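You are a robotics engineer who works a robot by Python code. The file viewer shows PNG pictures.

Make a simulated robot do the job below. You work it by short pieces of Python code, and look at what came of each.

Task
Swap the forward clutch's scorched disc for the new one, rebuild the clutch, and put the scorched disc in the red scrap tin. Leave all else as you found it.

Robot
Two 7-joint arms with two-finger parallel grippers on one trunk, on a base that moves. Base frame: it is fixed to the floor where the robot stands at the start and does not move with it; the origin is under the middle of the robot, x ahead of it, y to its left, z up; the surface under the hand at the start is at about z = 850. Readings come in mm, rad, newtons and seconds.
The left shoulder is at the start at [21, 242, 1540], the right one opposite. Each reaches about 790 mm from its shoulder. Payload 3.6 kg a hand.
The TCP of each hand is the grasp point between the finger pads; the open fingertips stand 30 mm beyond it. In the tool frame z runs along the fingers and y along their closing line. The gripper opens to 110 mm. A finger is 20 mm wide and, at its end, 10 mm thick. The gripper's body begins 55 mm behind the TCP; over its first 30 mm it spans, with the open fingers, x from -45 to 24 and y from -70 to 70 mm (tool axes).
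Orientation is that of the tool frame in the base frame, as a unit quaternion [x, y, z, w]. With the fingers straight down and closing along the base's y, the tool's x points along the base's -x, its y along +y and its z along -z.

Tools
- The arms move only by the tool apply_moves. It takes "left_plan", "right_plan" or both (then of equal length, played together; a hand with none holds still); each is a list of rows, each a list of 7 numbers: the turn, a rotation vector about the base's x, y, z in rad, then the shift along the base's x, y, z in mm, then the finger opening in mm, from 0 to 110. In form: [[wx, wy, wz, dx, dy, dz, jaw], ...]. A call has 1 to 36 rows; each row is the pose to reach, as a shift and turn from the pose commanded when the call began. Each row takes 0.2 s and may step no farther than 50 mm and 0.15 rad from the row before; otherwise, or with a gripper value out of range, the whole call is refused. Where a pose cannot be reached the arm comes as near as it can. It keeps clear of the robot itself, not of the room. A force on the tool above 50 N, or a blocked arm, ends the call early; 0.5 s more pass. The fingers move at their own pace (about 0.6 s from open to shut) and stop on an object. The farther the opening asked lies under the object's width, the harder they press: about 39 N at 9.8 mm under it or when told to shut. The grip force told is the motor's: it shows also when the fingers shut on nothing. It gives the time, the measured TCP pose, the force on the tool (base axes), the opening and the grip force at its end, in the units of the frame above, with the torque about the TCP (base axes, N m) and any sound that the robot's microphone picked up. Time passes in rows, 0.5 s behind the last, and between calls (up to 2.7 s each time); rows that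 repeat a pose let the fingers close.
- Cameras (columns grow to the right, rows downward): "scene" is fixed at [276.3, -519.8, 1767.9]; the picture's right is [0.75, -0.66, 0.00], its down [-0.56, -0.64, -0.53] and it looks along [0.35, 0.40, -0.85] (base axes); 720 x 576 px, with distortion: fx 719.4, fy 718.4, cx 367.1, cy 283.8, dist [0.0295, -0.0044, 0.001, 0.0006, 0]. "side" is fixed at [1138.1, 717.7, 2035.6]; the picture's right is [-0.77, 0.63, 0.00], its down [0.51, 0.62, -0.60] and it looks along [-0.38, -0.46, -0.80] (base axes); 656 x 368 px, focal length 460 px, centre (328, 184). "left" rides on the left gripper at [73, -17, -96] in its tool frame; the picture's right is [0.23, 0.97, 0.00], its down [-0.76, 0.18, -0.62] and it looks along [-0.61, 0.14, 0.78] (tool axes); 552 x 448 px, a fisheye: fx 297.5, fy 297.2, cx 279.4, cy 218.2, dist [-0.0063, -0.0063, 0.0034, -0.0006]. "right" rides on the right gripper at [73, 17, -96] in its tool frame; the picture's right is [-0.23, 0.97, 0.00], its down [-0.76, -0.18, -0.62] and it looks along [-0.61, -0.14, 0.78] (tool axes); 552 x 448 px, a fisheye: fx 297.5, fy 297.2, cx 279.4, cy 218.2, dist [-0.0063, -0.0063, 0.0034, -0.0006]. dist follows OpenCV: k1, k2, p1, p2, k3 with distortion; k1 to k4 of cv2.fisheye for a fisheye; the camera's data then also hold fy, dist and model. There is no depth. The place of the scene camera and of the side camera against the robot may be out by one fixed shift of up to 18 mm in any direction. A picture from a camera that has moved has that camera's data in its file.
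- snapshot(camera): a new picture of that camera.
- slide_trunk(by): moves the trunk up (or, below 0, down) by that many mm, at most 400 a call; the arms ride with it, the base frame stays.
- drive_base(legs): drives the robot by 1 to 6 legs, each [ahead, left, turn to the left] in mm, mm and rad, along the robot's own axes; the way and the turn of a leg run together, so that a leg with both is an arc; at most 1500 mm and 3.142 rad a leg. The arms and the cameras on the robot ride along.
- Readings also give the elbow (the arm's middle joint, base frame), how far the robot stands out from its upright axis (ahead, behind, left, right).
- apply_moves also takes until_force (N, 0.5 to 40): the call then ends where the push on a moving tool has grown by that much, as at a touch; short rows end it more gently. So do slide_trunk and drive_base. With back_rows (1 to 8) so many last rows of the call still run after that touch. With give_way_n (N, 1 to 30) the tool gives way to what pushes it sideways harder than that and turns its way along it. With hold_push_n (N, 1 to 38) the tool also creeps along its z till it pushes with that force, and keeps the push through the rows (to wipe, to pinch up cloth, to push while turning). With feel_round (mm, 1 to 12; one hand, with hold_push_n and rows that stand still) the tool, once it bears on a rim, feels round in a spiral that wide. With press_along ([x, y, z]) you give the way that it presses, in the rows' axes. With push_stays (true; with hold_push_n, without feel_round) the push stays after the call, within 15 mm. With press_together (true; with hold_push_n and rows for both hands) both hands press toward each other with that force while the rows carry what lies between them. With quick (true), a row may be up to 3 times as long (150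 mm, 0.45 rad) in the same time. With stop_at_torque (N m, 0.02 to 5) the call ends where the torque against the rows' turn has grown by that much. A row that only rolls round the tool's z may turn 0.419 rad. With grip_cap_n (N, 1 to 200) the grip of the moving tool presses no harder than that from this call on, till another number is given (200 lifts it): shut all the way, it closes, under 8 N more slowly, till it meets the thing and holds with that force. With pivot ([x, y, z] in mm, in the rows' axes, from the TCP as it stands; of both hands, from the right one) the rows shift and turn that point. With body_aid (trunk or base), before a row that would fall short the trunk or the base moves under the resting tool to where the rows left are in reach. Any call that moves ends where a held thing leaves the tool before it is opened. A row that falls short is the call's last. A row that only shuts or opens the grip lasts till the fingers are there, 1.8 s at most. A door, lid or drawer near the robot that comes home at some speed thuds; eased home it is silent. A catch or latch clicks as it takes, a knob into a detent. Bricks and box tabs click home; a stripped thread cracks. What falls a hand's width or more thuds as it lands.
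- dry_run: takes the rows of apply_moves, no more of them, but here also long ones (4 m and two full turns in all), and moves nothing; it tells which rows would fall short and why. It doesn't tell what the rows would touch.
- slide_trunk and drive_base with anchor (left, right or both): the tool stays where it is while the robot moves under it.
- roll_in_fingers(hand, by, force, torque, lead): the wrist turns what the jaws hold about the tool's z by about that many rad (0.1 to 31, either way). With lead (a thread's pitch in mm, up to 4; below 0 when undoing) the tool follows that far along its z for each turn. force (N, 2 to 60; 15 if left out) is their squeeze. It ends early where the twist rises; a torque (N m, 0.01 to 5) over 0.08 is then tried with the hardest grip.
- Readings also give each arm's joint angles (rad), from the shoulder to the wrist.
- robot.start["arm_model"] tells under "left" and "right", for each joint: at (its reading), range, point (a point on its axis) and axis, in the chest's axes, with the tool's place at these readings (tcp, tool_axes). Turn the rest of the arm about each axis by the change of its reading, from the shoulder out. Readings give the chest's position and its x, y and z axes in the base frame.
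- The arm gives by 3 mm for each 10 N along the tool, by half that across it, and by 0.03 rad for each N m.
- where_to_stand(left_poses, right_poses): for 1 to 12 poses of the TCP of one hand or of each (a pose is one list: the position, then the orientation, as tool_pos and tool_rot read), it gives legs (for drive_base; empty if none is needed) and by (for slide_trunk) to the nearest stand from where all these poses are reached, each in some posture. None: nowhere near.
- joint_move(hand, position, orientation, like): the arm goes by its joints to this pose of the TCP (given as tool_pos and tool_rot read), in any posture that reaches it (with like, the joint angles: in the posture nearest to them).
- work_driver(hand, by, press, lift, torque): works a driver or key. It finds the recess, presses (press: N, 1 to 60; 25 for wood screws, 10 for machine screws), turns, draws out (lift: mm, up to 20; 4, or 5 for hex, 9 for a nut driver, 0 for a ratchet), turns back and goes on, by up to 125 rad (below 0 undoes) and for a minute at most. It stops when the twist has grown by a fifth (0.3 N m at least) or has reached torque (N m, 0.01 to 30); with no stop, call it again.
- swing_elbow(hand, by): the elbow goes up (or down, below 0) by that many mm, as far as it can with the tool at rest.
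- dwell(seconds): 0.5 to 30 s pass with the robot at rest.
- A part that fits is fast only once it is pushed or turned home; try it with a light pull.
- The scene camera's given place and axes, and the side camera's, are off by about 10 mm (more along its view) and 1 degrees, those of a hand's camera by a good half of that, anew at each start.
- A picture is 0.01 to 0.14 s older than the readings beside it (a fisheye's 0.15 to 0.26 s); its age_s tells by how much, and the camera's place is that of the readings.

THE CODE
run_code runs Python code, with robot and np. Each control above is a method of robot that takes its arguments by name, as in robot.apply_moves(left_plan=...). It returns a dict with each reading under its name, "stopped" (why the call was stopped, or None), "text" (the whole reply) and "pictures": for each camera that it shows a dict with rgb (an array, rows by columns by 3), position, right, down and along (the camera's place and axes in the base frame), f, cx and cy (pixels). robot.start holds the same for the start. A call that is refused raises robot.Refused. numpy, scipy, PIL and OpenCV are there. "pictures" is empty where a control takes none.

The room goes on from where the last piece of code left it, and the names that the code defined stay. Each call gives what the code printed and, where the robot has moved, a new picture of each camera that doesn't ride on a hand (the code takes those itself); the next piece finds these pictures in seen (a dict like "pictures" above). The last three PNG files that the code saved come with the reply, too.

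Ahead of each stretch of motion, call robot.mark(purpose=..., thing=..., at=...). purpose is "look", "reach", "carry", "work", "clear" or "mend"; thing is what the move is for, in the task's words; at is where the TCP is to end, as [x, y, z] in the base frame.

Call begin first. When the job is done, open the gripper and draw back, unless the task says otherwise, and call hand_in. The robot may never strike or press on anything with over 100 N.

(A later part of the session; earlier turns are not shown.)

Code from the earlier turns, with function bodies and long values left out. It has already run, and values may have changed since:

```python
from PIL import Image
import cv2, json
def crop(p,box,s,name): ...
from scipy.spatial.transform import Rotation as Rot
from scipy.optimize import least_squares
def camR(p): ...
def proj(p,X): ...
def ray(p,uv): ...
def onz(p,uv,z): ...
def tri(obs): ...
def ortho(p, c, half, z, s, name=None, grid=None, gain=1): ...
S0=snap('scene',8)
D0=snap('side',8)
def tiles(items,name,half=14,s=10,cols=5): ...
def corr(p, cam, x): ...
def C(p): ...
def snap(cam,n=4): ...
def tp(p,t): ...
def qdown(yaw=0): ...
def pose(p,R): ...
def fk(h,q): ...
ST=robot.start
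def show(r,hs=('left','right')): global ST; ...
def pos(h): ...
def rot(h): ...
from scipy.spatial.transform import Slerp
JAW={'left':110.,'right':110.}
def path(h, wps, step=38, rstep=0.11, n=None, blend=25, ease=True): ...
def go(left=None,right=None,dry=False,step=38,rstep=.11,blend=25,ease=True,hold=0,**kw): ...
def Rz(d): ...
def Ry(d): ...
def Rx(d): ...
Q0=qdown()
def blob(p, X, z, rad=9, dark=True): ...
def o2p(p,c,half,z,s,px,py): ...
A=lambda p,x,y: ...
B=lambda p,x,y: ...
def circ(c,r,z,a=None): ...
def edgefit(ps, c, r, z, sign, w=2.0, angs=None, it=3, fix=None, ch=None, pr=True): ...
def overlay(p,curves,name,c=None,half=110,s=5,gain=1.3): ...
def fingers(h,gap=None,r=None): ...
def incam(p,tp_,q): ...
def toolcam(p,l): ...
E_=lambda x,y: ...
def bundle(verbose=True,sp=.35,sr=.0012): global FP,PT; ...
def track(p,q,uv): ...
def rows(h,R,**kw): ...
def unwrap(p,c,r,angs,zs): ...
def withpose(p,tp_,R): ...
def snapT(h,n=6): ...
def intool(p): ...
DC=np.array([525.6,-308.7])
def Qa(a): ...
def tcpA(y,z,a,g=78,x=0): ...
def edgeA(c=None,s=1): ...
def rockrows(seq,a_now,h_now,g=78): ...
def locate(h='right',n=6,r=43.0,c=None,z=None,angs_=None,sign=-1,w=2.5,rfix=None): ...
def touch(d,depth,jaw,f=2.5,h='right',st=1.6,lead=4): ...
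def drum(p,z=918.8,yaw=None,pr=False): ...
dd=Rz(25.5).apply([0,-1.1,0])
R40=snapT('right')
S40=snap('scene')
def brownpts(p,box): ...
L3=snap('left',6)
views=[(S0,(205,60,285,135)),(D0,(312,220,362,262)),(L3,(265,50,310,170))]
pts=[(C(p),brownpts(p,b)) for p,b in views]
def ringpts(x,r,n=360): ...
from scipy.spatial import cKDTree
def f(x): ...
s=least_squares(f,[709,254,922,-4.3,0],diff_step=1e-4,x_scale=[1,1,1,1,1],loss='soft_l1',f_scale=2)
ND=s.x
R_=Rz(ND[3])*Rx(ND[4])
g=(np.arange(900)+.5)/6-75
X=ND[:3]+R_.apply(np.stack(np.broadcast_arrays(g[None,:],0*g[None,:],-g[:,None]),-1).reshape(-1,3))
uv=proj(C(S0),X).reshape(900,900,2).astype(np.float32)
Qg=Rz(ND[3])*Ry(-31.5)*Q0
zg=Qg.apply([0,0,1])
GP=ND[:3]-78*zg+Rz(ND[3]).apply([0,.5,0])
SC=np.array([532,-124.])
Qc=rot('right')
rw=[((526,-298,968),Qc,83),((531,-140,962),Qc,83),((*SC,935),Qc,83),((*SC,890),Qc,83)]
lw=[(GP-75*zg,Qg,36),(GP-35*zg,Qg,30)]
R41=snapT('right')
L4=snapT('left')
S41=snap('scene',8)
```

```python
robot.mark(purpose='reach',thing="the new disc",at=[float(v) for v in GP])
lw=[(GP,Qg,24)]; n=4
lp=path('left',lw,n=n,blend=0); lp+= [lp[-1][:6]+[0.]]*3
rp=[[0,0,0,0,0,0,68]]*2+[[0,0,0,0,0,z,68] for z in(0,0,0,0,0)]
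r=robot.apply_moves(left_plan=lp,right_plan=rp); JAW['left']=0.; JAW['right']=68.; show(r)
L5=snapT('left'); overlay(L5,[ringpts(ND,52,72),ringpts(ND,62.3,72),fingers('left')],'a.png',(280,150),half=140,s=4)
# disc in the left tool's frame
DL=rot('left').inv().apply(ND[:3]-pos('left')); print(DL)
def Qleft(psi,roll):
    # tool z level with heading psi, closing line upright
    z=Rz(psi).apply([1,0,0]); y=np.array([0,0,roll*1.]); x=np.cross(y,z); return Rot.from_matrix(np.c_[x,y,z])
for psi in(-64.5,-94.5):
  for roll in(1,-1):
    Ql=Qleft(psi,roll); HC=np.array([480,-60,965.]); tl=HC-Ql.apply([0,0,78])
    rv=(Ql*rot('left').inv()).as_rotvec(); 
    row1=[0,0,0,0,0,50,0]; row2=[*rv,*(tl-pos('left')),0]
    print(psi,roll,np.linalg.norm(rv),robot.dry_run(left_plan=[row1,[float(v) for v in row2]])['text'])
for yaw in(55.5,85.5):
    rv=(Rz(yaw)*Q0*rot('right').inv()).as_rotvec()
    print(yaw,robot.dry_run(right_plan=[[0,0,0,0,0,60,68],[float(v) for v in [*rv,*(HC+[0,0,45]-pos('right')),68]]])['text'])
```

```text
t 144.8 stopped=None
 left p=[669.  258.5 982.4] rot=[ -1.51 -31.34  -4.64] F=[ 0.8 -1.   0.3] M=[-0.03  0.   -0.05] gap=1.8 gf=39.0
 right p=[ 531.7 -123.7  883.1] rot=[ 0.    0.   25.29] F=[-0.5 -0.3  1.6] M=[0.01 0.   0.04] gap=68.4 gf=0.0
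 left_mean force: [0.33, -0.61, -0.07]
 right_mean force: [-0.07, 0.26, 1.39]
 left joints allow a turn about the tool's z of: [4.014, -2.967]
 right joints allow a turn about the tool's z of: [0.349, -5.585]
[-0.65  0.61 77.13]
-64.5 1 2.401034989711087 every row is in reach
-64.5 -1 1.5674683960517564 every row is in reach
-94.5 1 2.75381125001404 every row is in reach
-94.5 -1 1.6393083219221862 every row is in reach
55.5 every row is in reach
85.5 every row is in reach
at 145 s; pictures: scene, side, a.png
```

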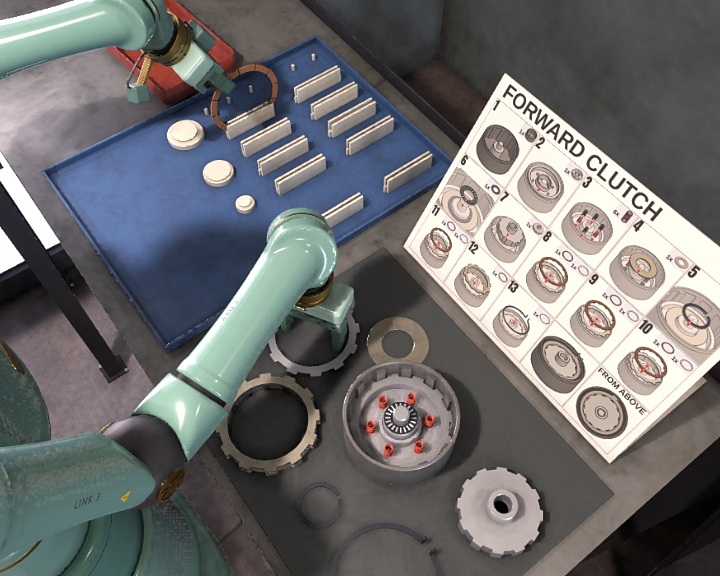

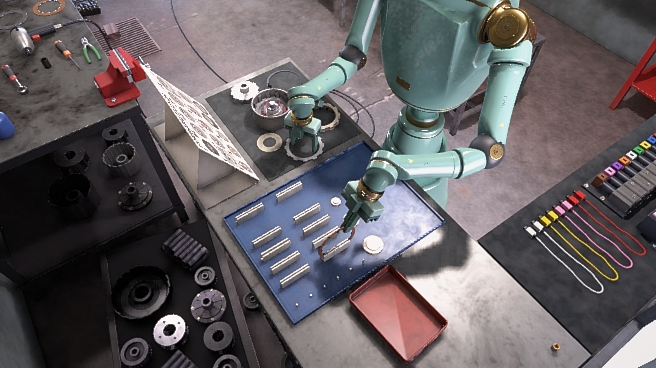

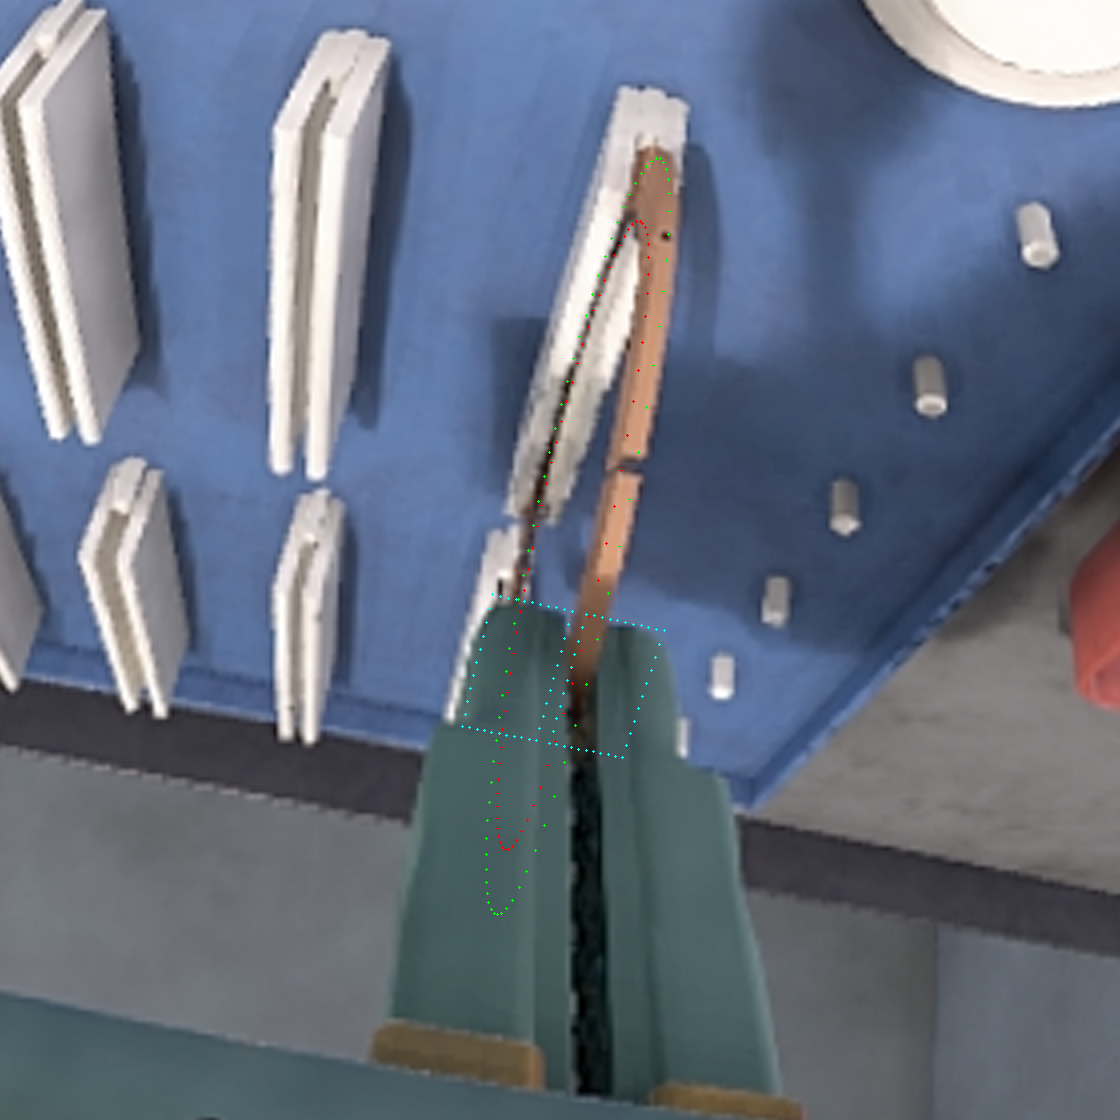

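```python
DL=np.array([-.65,0,77.3]); HC=np.array([500,-85,955.]); Ql=Qleft(-94.5,-1); Q85=Rz(85.5)*Q0
q0=rot('left'); c0=pos('left')+q0.apply(DL); sl=Slerp([0,1],Rot.concatenate([q0,Ql]))
robot.mark(purpose='carry',thing="the new disc, to the right hand",at=[float(v) for v in HC-Ql.apply(DL)])
lw=[(pos('left')+[0,0,48],q0,0)]; rw=[(pos('right')+[0,0,45],None,68)]
go(lw,rw,step=16,blend=0)
c1=pos('left')+rot('left').apply(DL)
lw=[]
for u in np.linspace(0,1,7)[1:]:
    cc=c1+(HC-c1)*u+np.array([0,0,28*np.sin(np.pi*u)*(1-u)]); lw.append((cc-sl(u).apply(DL),sl(u),0))
rw=[((520,-110,1000),Rz(55)*Q0,68),((500,-85,1018),Q85,68)]
print([w[0].round() for w in lw])
go(lw,rw,dry=True,step=32,rstep=.11)
```

```text
t 146.2 stopped=None
 left p=[ 670.8  256.3 1031. ] rot=[ -1.28 -31.34  -4.53] F=[-0.4  0.4 -0.1] M=[0.   0.01 0.02] gap=1.8 gf=39.5
 right p=[ 534.  -124.9  927.9] rot=[ 0.   -0.12 25.29] F=[0.1 0.2 0.4] M=[-0.03  0.02  0.01] gap=68.4 gf=0.2
 left joints allow a turn about the tool's z of: [4.014, -2.967]
 right joints allow a turn about the tool's z of: [0.698, -5.411]
[array([ 643.,  219., 1041.]), array([ 615.,  181., 1039.]), array([ 589.,  140., 1025.]), array([ 562.,   95., 1003.]), array([534.,  46., 978.]), array([505.,  -8., 955.])]
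17 every row is in reach
at 146 s; pictures: scene, side
```

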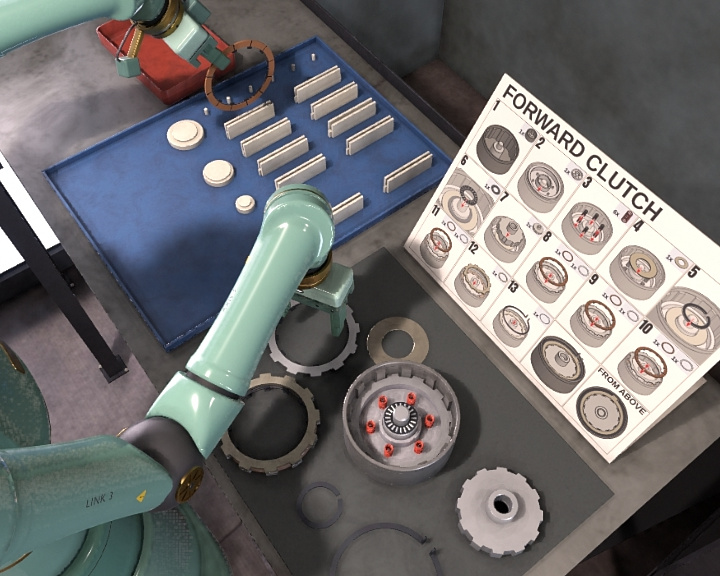

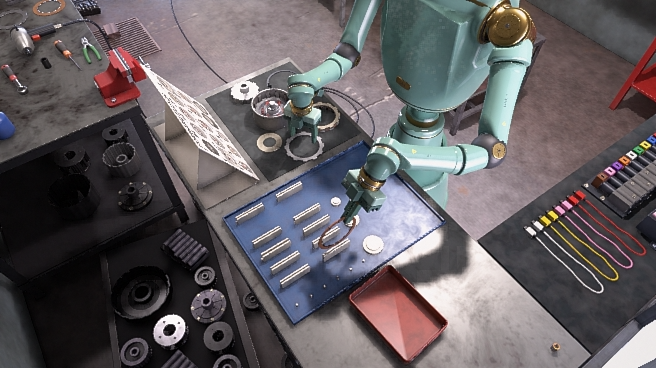

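```python
go(lw,rw,step=32,rstep=.11,hold=2); print(ST['left_joint angles'],ST['right_joint angles'],ST['left_elbow'])
R42=snapT('right'); HCe=pos('left')+rot('left').apply(DL); print(HCe)
ortho(C(R42),HCe,80,HCe[2]+1,7,'a.png',10,gain=1.3)
br=lambda im:(im[...,0]-im[...,2])*3
e1=edgefit([R42],HCe,52,HCe[2]+1,+1,angs=[np.r_[np.arange(200,345,2)]],ch=br,w=4,fix={3:HCe[2]+1})
e2=edgefit([R42],HCe,62.3,HCe[2]+1,-1,angs=[np.r_[np.arange(200,345,2)]],ch=br,w=4,fix={3:HCe[2]+1})
```

```text
t 150.0 stopped=None
 left p=[504.5  -4.6 954.4] rot=[-90.04   3.31  -3.31] F=[-0.3  0.6  0.6] M=[ 0.01  0.   -0.03] gap=1.8 gf=39.0
 right p=[ 497.3  -84.7 1017.6] rot=[-0.13  0.13 85.38] F=[0.8 0.4 0.6] M=[ 0.    0.01 -0.04] gap=68.4 gf=0.0
 left_mean force: [-0.24, -0.2, -0.39]
 right_mean force: [0.25, -0.38, 0.46]
 left joints allow a turn about the tool's z of: [3.316, -2.967]
 right joints allow a turn about the tool's z of: [1.571, -4.538]
[0.443, 0.11, -0.428, 1.059, 2.344, -1.588, 0.278] [0.773, 0.216, -0.792, 1.735, 2.59, 2.827, 1.333] [253.9, 259.9, 1035.3]
[499.47 -81.74 954.51]
circle [495.99 -81.92  52.65 955.51] n 73 mad 0.09
circle [496.04 -81.88  63.   955.51] n 73 mad 0.07
at 150 s; pictures: scene, side, a.png
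```

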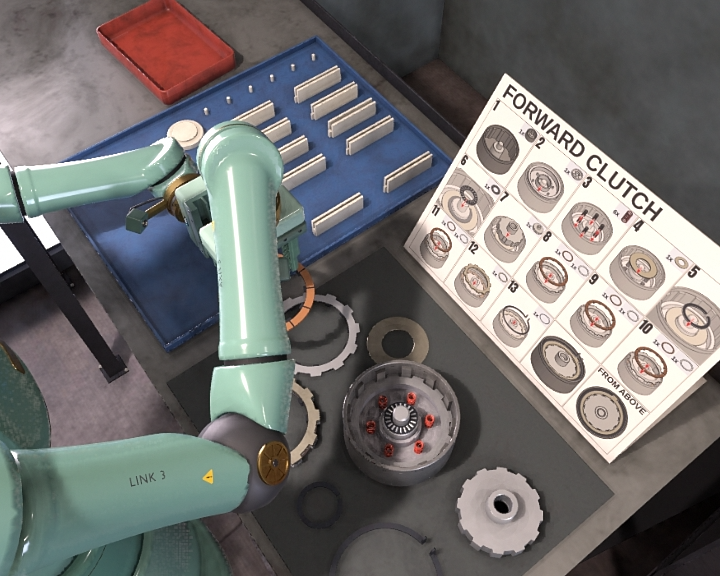

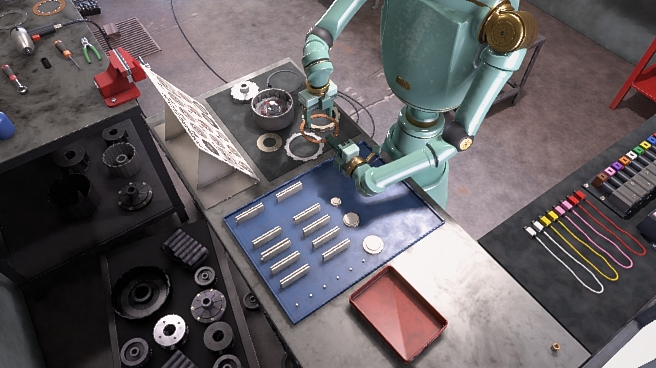

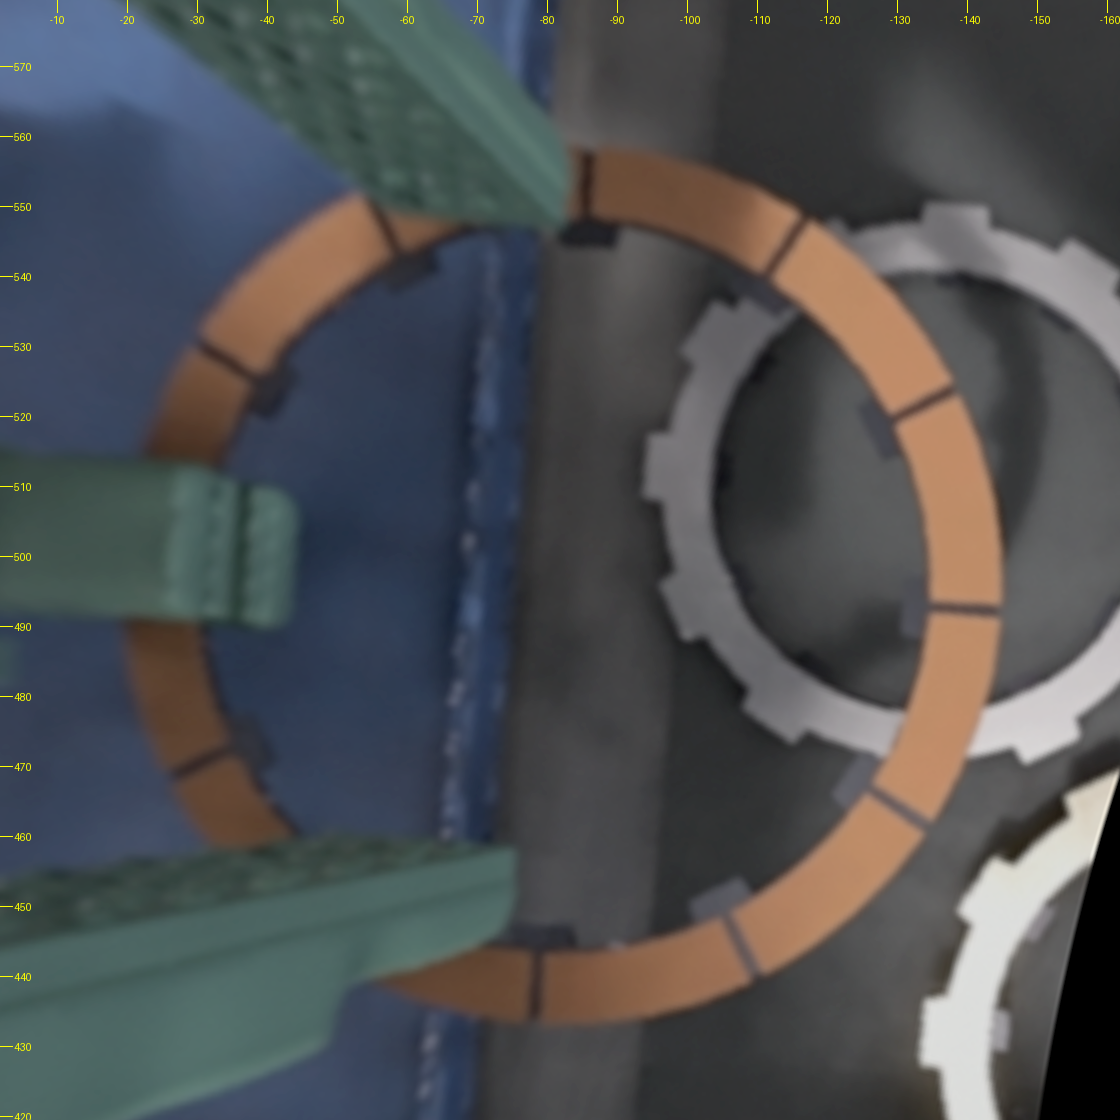

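```python
def polar(p,c,r0,r1,z,ch=None):
    a=np.radians(np.arange(0,360,.25)); rr=np.linspace(r0,r1,7)
    X=np.stack(np.broadcast_arrays(c[0]+rr[:,None]*np.cos(a),c[1]+rr[:,None]*np.sin(a),z+0*rr[:,None]),-1)
    uv=proj(C(p),X).astype(np.float32); v=cv2.remap(p['rgb'].astype(np.float32),uv[...,0],uv[...,1],cv2.INTER_CUBIC)
    return (v.mean(2) if ch is None else ch(v)).mean(0)
def marks(v,a0,ks,width,sign=-1,search=4):
    out=[]; a=np.arange(0,360,.25); vv=np.r_[v,v,v]; aa=np.r_[a-360,a,a+360]
    for k in ks:
        best=[]
        for t in np.arange(-search,search+.01,.05):
            m=a0+30*k+t; f=lambda lo,hi:np.interp(np.linspace(lo,hi,15),aa,vv).mean()
            h=width/2; e=min(h,2.)
            best.append((sign*(f(m-h,m-h+e)+f(m+h-e,m+h)-f(m-h-e,m-h)-f(m+h,m+h+e)),a0+t))
        out.append(round(max(best)[1],2))
    return out
v=polar(R42,e2,55,60,e2[3]); print(marks(v,-4,[0,1,2,4,6,7,8,9,10,11],1.6))
e3=edgefit([R42],e2,62.3,956,-1,angs=[np.r_[np.arange(200,345,2),np.arange(20,60,2),np.arange(105,125,2)]],ch=br,w=3,fix={2:62.5})
robot.mark(purpose='reach',thing="the new disc, from inside",at=[496,-82.4,982.7])
Qn=Rz(86.1)*Q0
go(right=[((496,-82.4,992),Qn,68),((496,-82.4,982.7),Qn,68)],step=9,blend=0,hold=1)
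R43=snapT('right'); q=intool(R43)
e4=edgefit([q],(0,0),62.3,-26,-1,angs=[np.r_[np.arange(115,255,2)]],ch=br,w=4,fix={2:62.5})
e5=edgefit([q],(0,0),52.3,-26,1,angs=[np.r_[np.arange(115,255,2)]],ch=br,w=4,fix={3:e4[3]})
print(marks(polar(q,e4,55,60,e4[3]),0,[-1,1,4,5,6,7,8],1.6))
ortho(C(q),(0,0),70,e4[3],8,'a.png',5,gain=1.3)
```

```text
[np.float64(-3.65), np.float64(-3.75), np.float64(-3.7), np.float64(-3.65), np.float64(-3.5), np.float64(-3.55), np.float64(-3.55), np.float64(-3.55), np.float64(-3.65), np.float64(-3.7)]
circle [495.9  -82.45  62.5  956.62] n 102 mad 0.09
t 151.6 stopped=None
 right p=[496.9 -80.9 981.9] rot=[ 0.    0.25 85.95] F=[ 0.2 -0.1 -0.1] M=[0.02 0.03 0.04] gap=68.4 gf=0.1
 right joints allow a turn about the tool's z of: [1.92, -4.538]
circle [ -0.31  -0.3   62.5  -27.47] n 70 mad 0.10
circle [ -0.53  -0.33  52.2  -27.47] n 70 mad 0.01
[np.float64(0.4), np.float64(0.45), np.float64(0.75), np.float64(0.8), np.float64(0.7), np.float64(0.55), np.float64(0.5)]
at 152 s; pictures: scene, side, a.png
```

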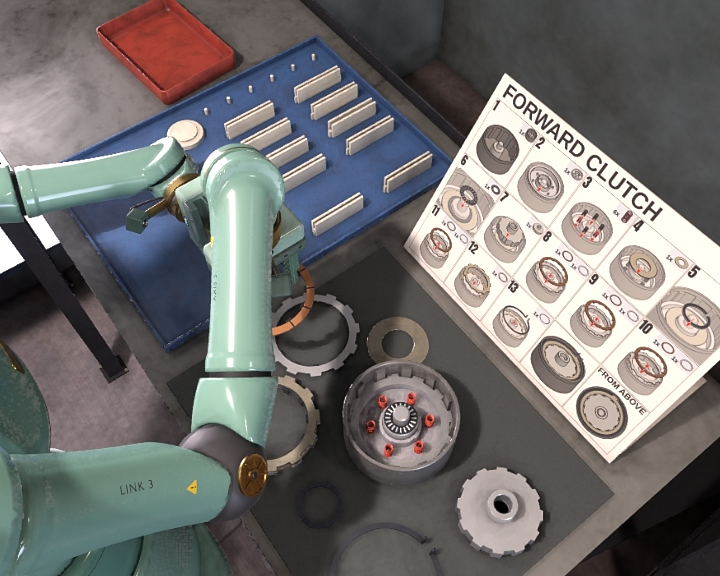

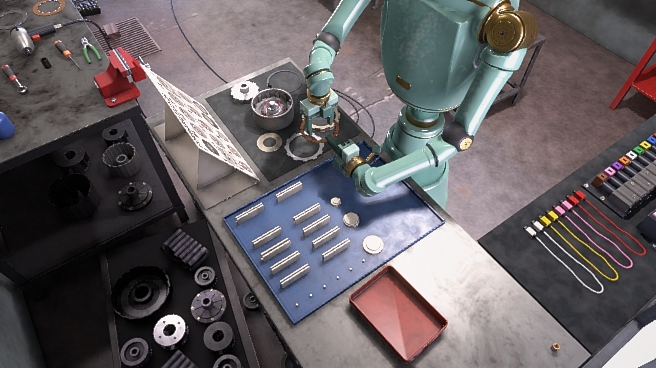

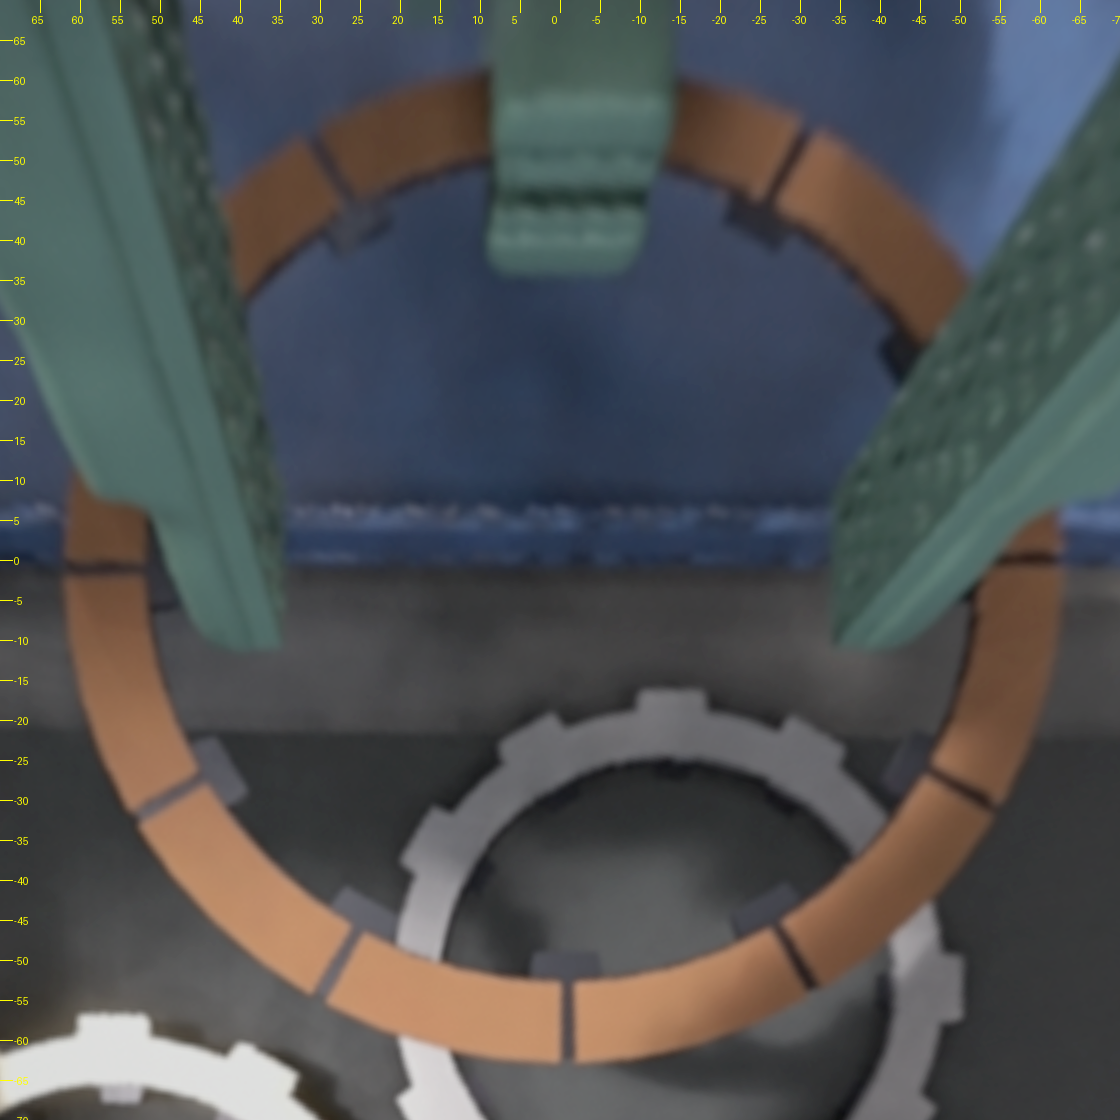

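```python
import inspect
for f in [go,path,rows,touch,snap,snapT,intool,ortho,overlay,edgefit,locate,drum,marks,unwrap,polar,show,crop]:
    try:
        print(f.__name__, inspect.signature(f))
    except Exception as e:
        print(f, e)
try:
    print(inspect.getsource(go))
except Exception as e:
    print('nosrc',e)
print(ST.keys())
print(JAW)
print(pos('left'),pos('right'))
p1=snap('scene','a_scene'); p2=snapT('right','a_right'); p3=snap('side','a_side')
```

```text
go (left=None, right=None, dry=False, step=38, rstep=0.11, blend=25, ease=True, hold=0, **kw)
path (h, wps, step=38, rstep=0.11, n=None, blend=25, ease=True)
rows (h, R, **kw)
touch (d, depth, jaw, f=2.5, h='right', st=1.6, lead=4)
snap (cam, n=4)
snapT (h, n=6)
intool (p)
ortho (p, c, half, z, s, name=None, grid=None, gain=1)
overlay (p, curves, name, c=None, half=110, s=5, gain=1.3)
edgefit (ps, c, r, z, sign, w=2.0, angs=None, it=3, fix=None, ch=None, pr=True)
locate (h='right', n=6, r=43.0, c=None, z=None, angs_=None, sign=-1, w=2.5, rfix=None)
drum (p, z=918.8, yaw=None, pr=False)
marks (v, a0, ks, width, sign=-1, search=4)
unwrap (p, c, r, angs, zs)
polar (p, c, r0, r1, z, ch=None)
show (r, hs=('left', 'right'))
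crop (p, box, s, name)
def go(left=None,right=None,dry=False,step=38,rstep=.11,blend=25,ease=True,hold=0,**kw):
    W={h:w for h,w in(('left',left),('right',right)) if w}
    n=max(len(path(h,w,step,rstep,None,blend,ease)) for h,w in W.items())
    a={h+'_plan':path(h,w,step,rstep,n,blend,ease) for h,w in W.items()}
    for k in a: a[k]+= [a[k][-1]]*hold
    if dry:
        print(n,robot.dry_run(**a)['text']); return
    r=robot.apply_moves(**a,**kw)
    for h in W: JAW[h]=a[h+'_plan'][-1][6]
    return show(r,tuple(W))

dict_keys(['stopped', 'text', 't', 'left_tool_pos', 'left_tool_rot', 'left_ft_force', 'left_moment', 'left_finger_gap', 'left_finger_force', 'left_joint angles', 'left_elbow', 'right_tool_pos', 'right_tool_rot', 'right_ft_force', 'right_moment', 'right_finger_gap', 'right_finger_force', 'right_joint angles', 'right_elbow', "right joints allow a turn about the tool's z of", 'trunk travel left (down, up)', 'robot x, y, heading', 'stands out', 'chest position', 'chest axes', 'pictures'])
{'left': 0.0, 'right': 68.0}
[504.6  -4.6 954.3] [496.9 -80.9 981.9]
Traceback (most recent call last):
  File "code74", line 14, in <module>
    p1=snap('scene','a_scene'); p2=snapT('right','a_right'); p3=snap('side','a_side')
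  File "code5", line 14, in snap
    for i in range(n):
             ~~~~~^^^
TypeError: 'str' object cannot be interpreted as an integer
at 152 s; pictures: none, as the robot has not moved
```

```python
p1=snap('scene'); p2=snapT('right'); p3=snap('side'); p4=snapT('left')
Image.fromarray(p1['rgb']).resize((1440,1152),Image.LANCZOS).save('a_scene.png')
Image.fromarray(p2['rgb']).resize((1104,896),Image.LANCZOS).save('a_right.png')
Image.fromarray(p4['rgb']).resize((1104,896),Image.LANCZOS).save('a_left.png')
show(ST)
```

```text
t 151.6 stopped=None
 left p=[504.6  -4.6 954.3] rot=[-89.87   3.31  -3.31] F=[ 0.3 -0.3 -0.2] M=[ 0.04 -0.01 -0.01] gap=1.8 gf=39.0
 right p=[496.9 -80.9 981.9] rot=[ 0.    0.25 85.95] F=[ 0.2 -0.1 -0.1] M=[0.02 0.03 0.04] gap=68.4 gf=0.1
 right joints allow a turn about the tool's z of: [1.92, -4.538]
at 152 s; pictures: a_scene.png, a_right.png, a_left.png
```

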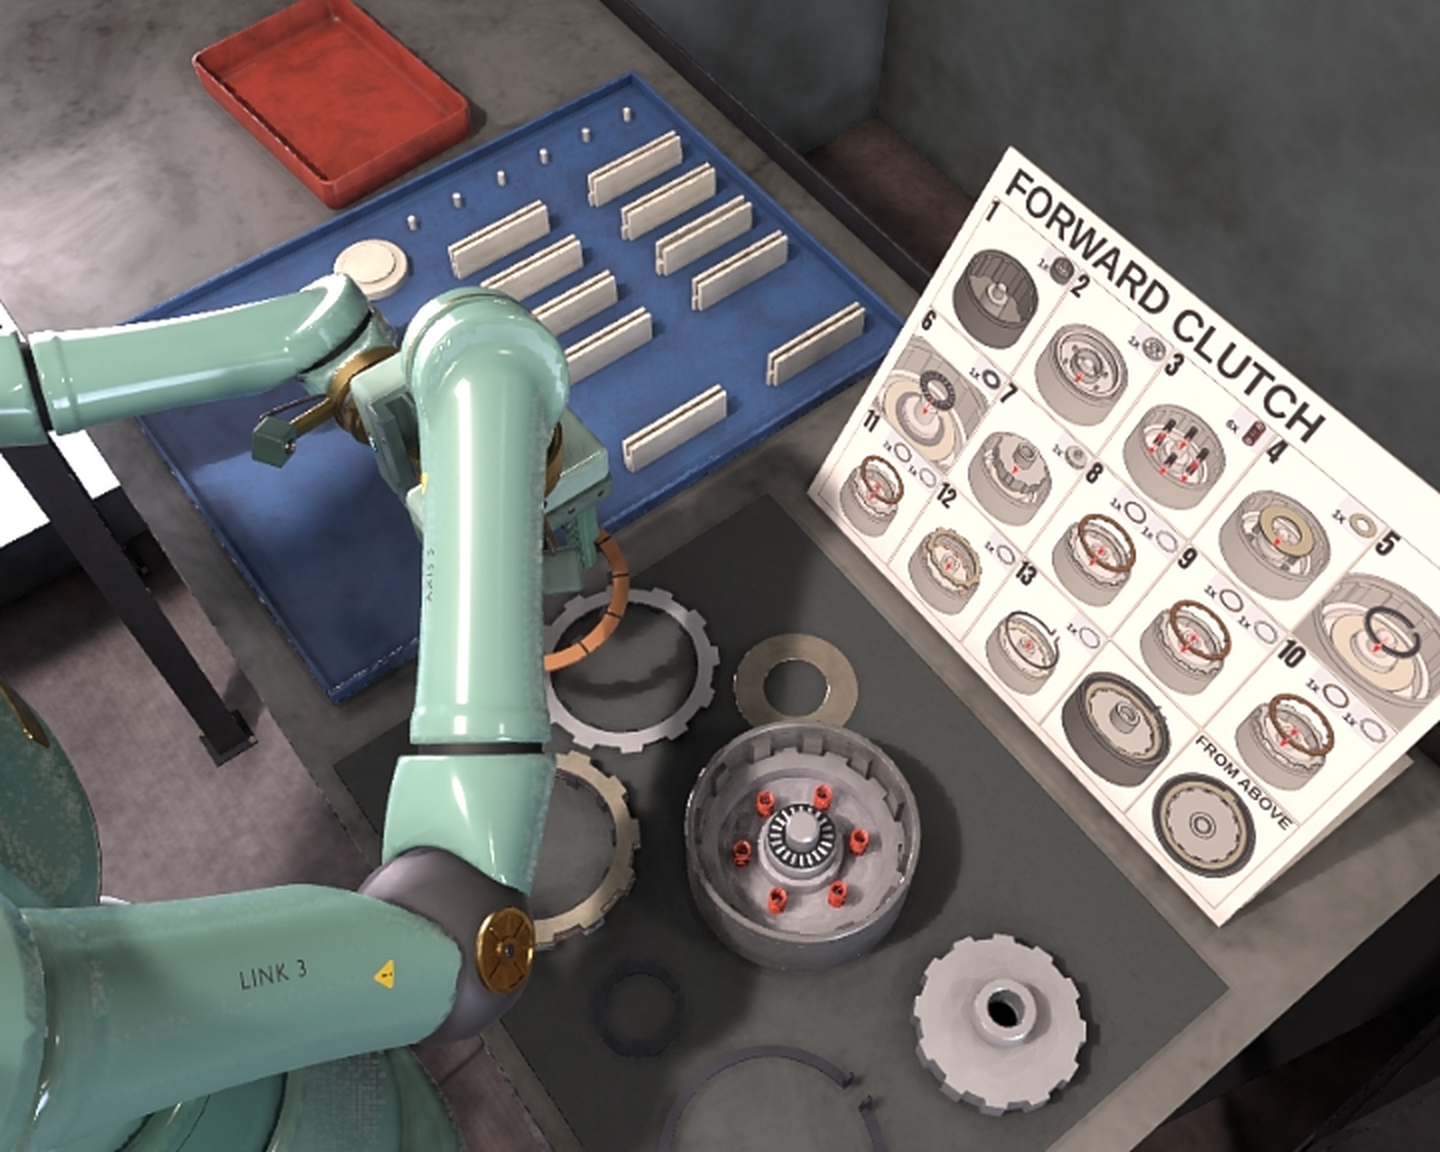

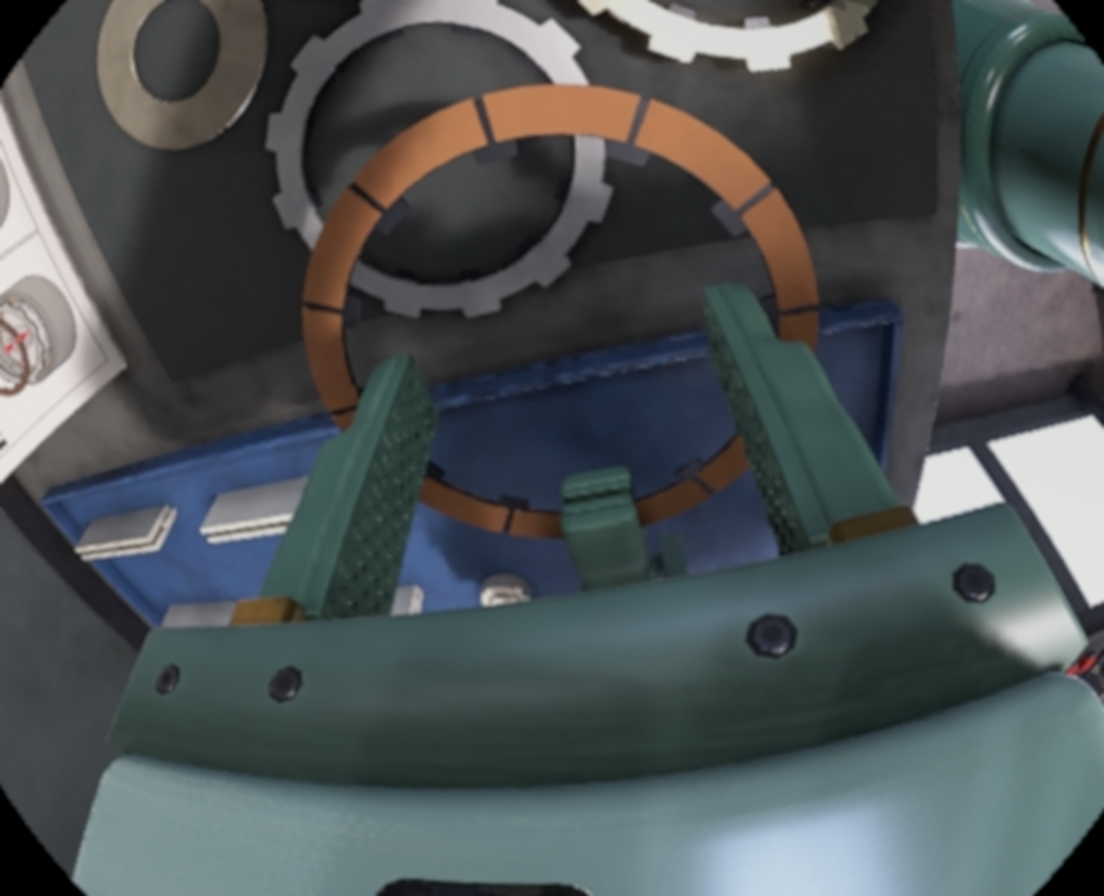

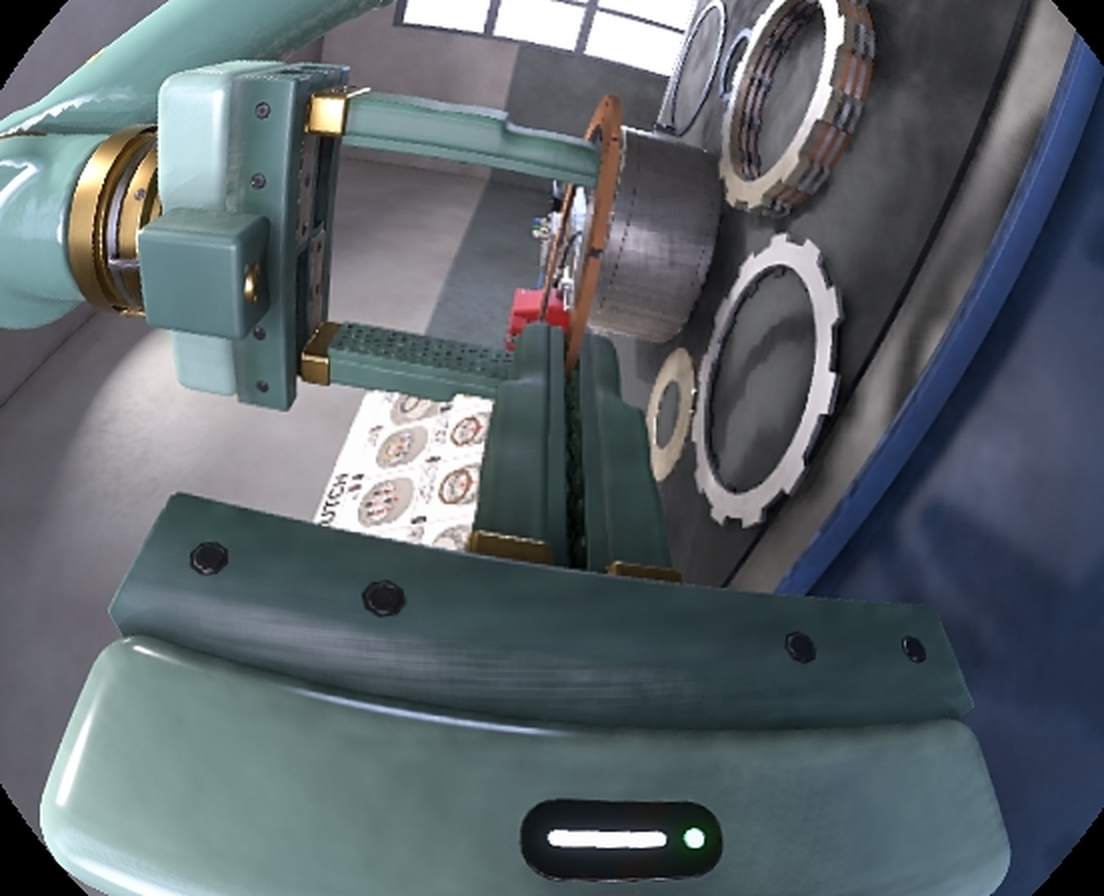

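```python
robot.mark(purpose='reach',thing='new disc',at=[496.9,-80.9,980.4])
r=rows('right',[[0,0,0,0,0,-1.5,73],[0,0,0,0,0,-1.5,83]])
show(r)
pA=snapT('right'); pL=snapT('left')
q=intool(pA)
a=edgefit([q],(0,0),61.5,-26.2,-1,w=2.5,ch=br,angs=[np.arange(95,266,3)],fix={2:61.5}) if False else None
Image.fromarray(pA['rgb']).resize((1104,896),Image.LANCZOS).save('a_right.png')
crop(pL,(230,30,350,210),6,'a_left.png')
```

```text
t 152.1 stopped=None
 right p=[497.3 -82.1 982.4] rot=[ 0.25 -0.5  86.03] F=[-1.7 -0.3  1.1] M=[0.04 0.05 0.03] gap=78.8 gf=0.1
 right joints allow a turn about the tool's z of: [1.92, -4.538]
t 152.1 stopped=None
 left p=[504.7  -4.5 954. ] rot=[-89.8    3.18  -3.18] F=[ 0.9  0.9 -2. ] M=[ 0.11 -0.04  0.01] gap=1.8 gf=38.5
 right p=[497.3 -82.1 982.4] rot=[ 0.25 -0.5  86.03] F=[-1.7 -0.3  1.1] M=[0.04 0.05 0.03] gap=78.8 gf=0.1
 right joints allow a turn about the tool's z of: [1.92, -4.538]
at 152 s; pictures: scene, side, a_right.png, a_left.png
```

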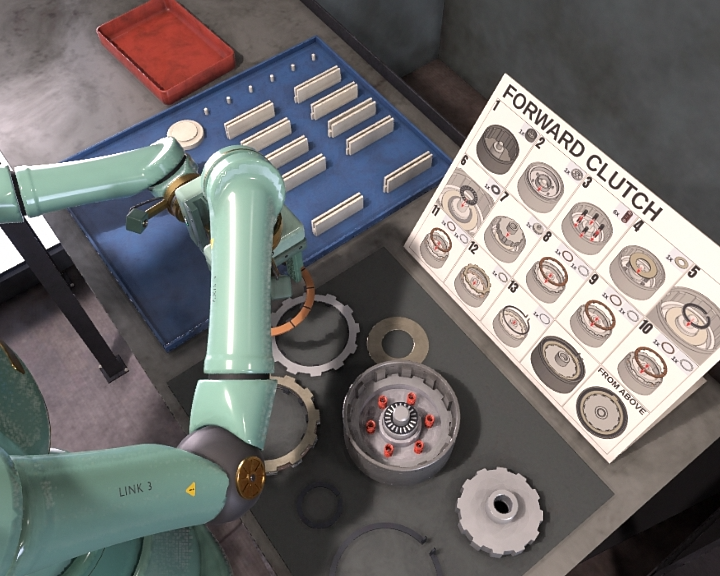

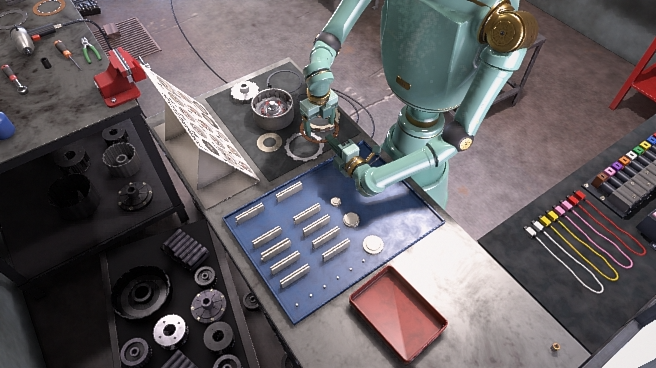

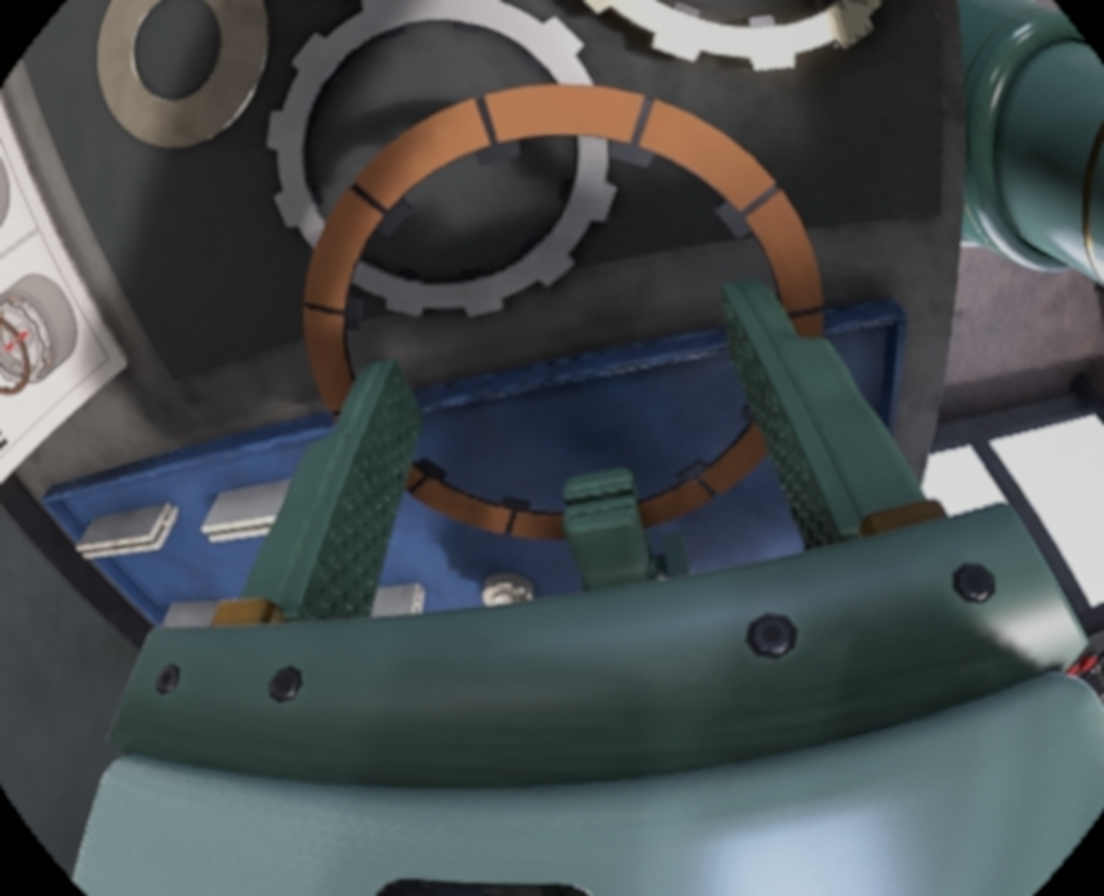

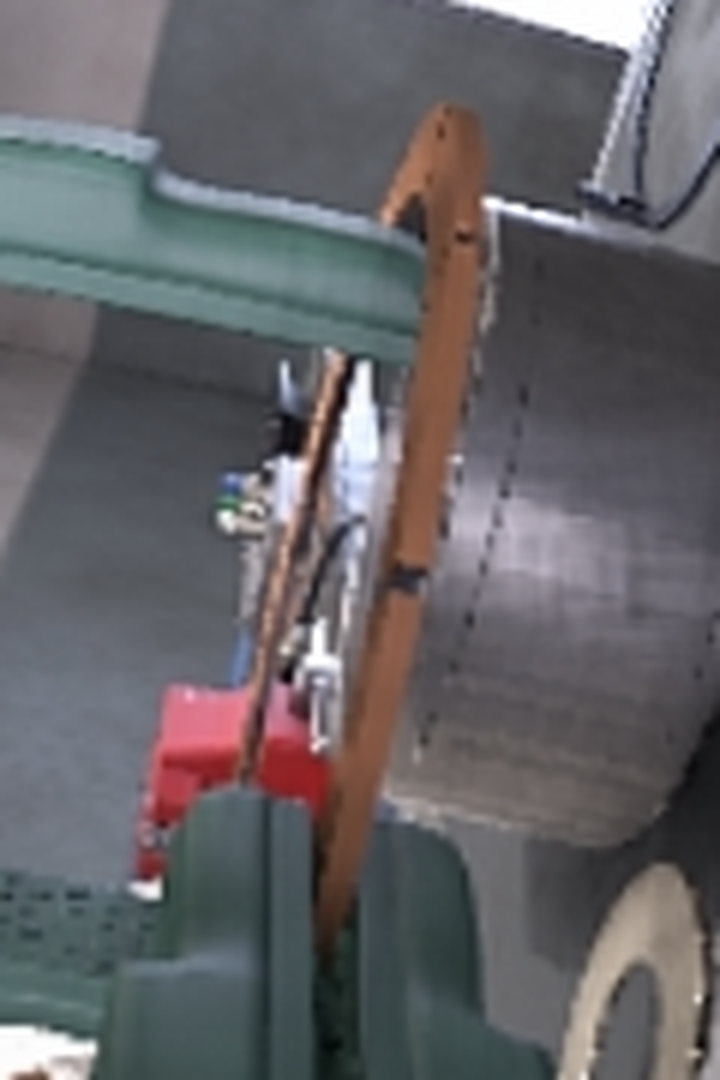

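```python
def discfit(p,z0=-27,rin=52,rout=61.5):
    q=intool(p)
    aa=np.r_[np.arange(100,262,3)]
    o=edgefit([q],(0,0),rout,z0,-1,w=3,ch=br,angs=[aa])
    i=edgefit([q],(0,0),rin,z0,+1,w=3,ch=br,angs=[aa])
    return o,i
for p in (p2,pA):
    discfit(p)
q=intool(pA)
overlay(q,[circ((0,0),61.5,-27),circ((0,0),52,-27),fingers('right') if False else circ((0,0),49,-27)],'a_ov.png',c=(280,160),half=150,s=4)
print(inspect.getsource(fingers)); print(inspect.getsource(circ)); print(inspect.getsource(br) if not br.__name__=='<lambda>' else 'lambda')
```

```text
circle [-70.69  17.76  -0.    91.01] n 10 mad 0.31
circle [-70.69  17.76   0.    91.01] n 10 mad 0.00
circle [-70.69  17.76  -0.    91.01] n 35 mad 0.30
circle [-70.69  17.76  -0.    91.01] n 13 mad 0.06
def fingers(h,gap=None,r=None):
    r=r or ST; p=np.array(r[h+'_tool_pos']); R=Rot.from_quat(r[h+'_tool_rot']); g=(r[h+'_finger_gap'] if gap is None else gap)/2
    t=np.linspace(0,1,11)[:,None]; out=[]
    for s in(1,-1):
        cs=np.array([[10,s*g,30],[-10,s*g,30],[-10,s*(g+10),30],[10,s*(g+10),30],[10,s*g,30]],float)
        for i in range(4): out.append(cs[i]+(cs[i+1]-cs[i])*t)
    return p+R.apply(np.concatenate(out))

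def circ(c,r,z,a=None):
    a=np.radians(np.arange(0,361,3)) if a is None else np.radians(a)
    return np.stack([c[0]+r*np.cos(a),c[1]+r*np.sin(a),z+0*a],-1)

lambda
at 152 s; pictures: a_ov.png
```

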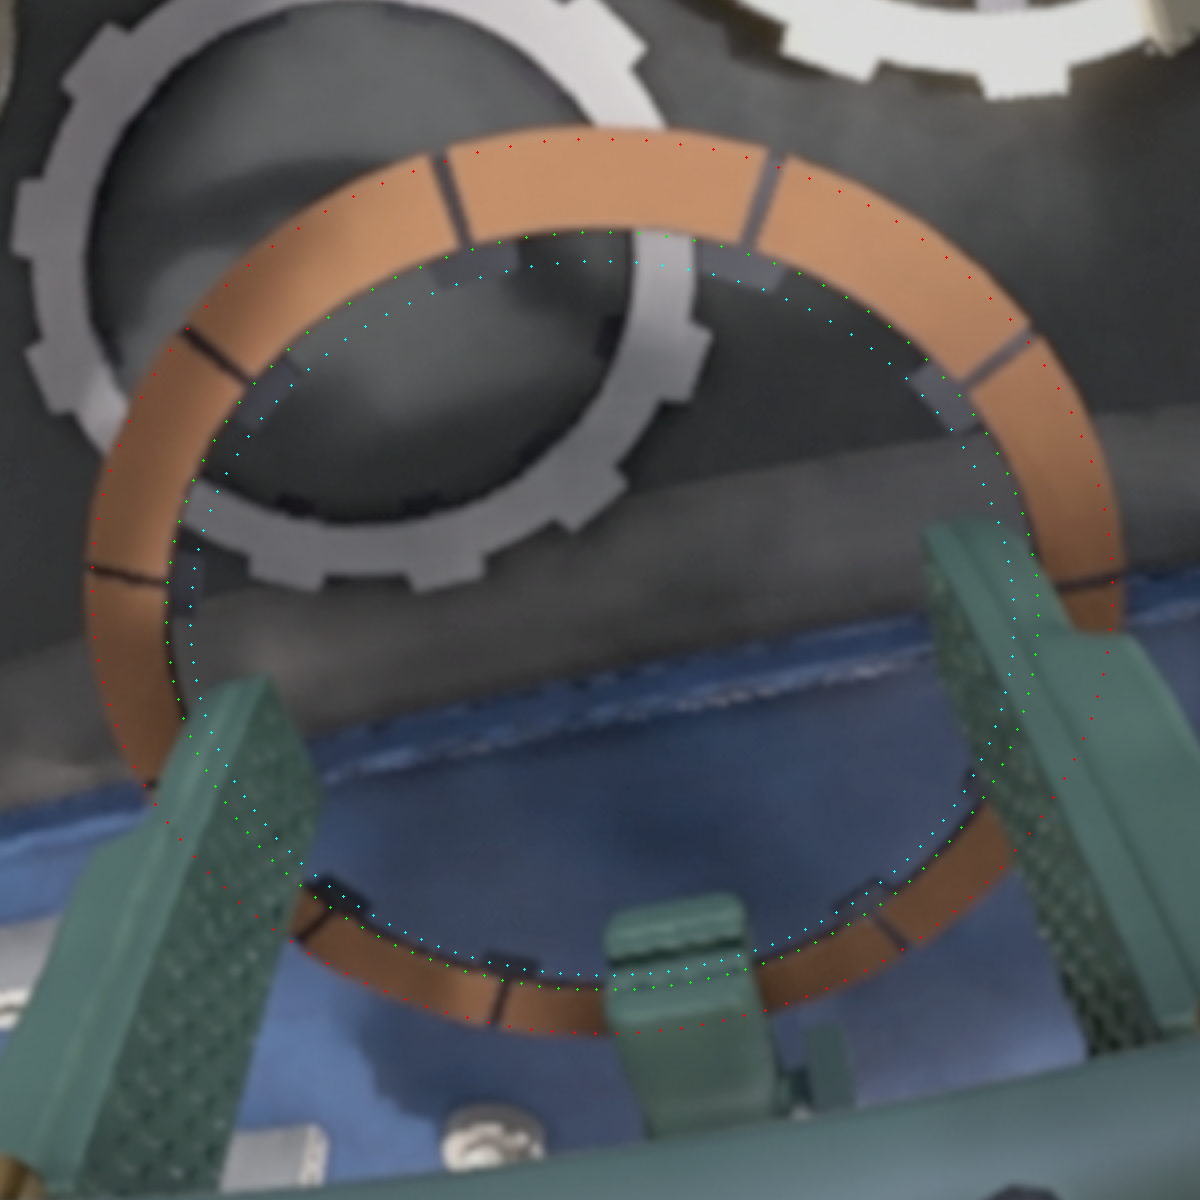

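```python
def discfit(p,z0=-27,aa=None,pr=True):
    q=intool(p)
    aa=np.r_[np.arange(100,262,3),np.arange(-45,-15,3),np.arange(12,45,3)] if aa is None else aa
    i=edgefit([q],(0,0),52,z0,+1,w=2.5,ch=br,angs=[aa],fix={2:52},pr=pr)
    o=edgefit([q],i[:2],62,i[3],-1,w=2.5,ch=br,angs=[aa],fix={3:i[3]},pr=pr)
    return i,o
for p in (p2,pA):
    discfit(p)
```

```text
circle [ -0.79  -0.35  52.   -27.41] n 75 mad 0.09
circle [ -0.45  -0.35  62.39 -27.41] n 75 mad 0.10
circle [ -0.71   0.34  52.   -26.74] n 75 mad 0.12
circle [ -0.29   0.32  62.48 -26.74] n 75 mad 0.10
at 152 s; pictures: none, as the robot has not moved
```

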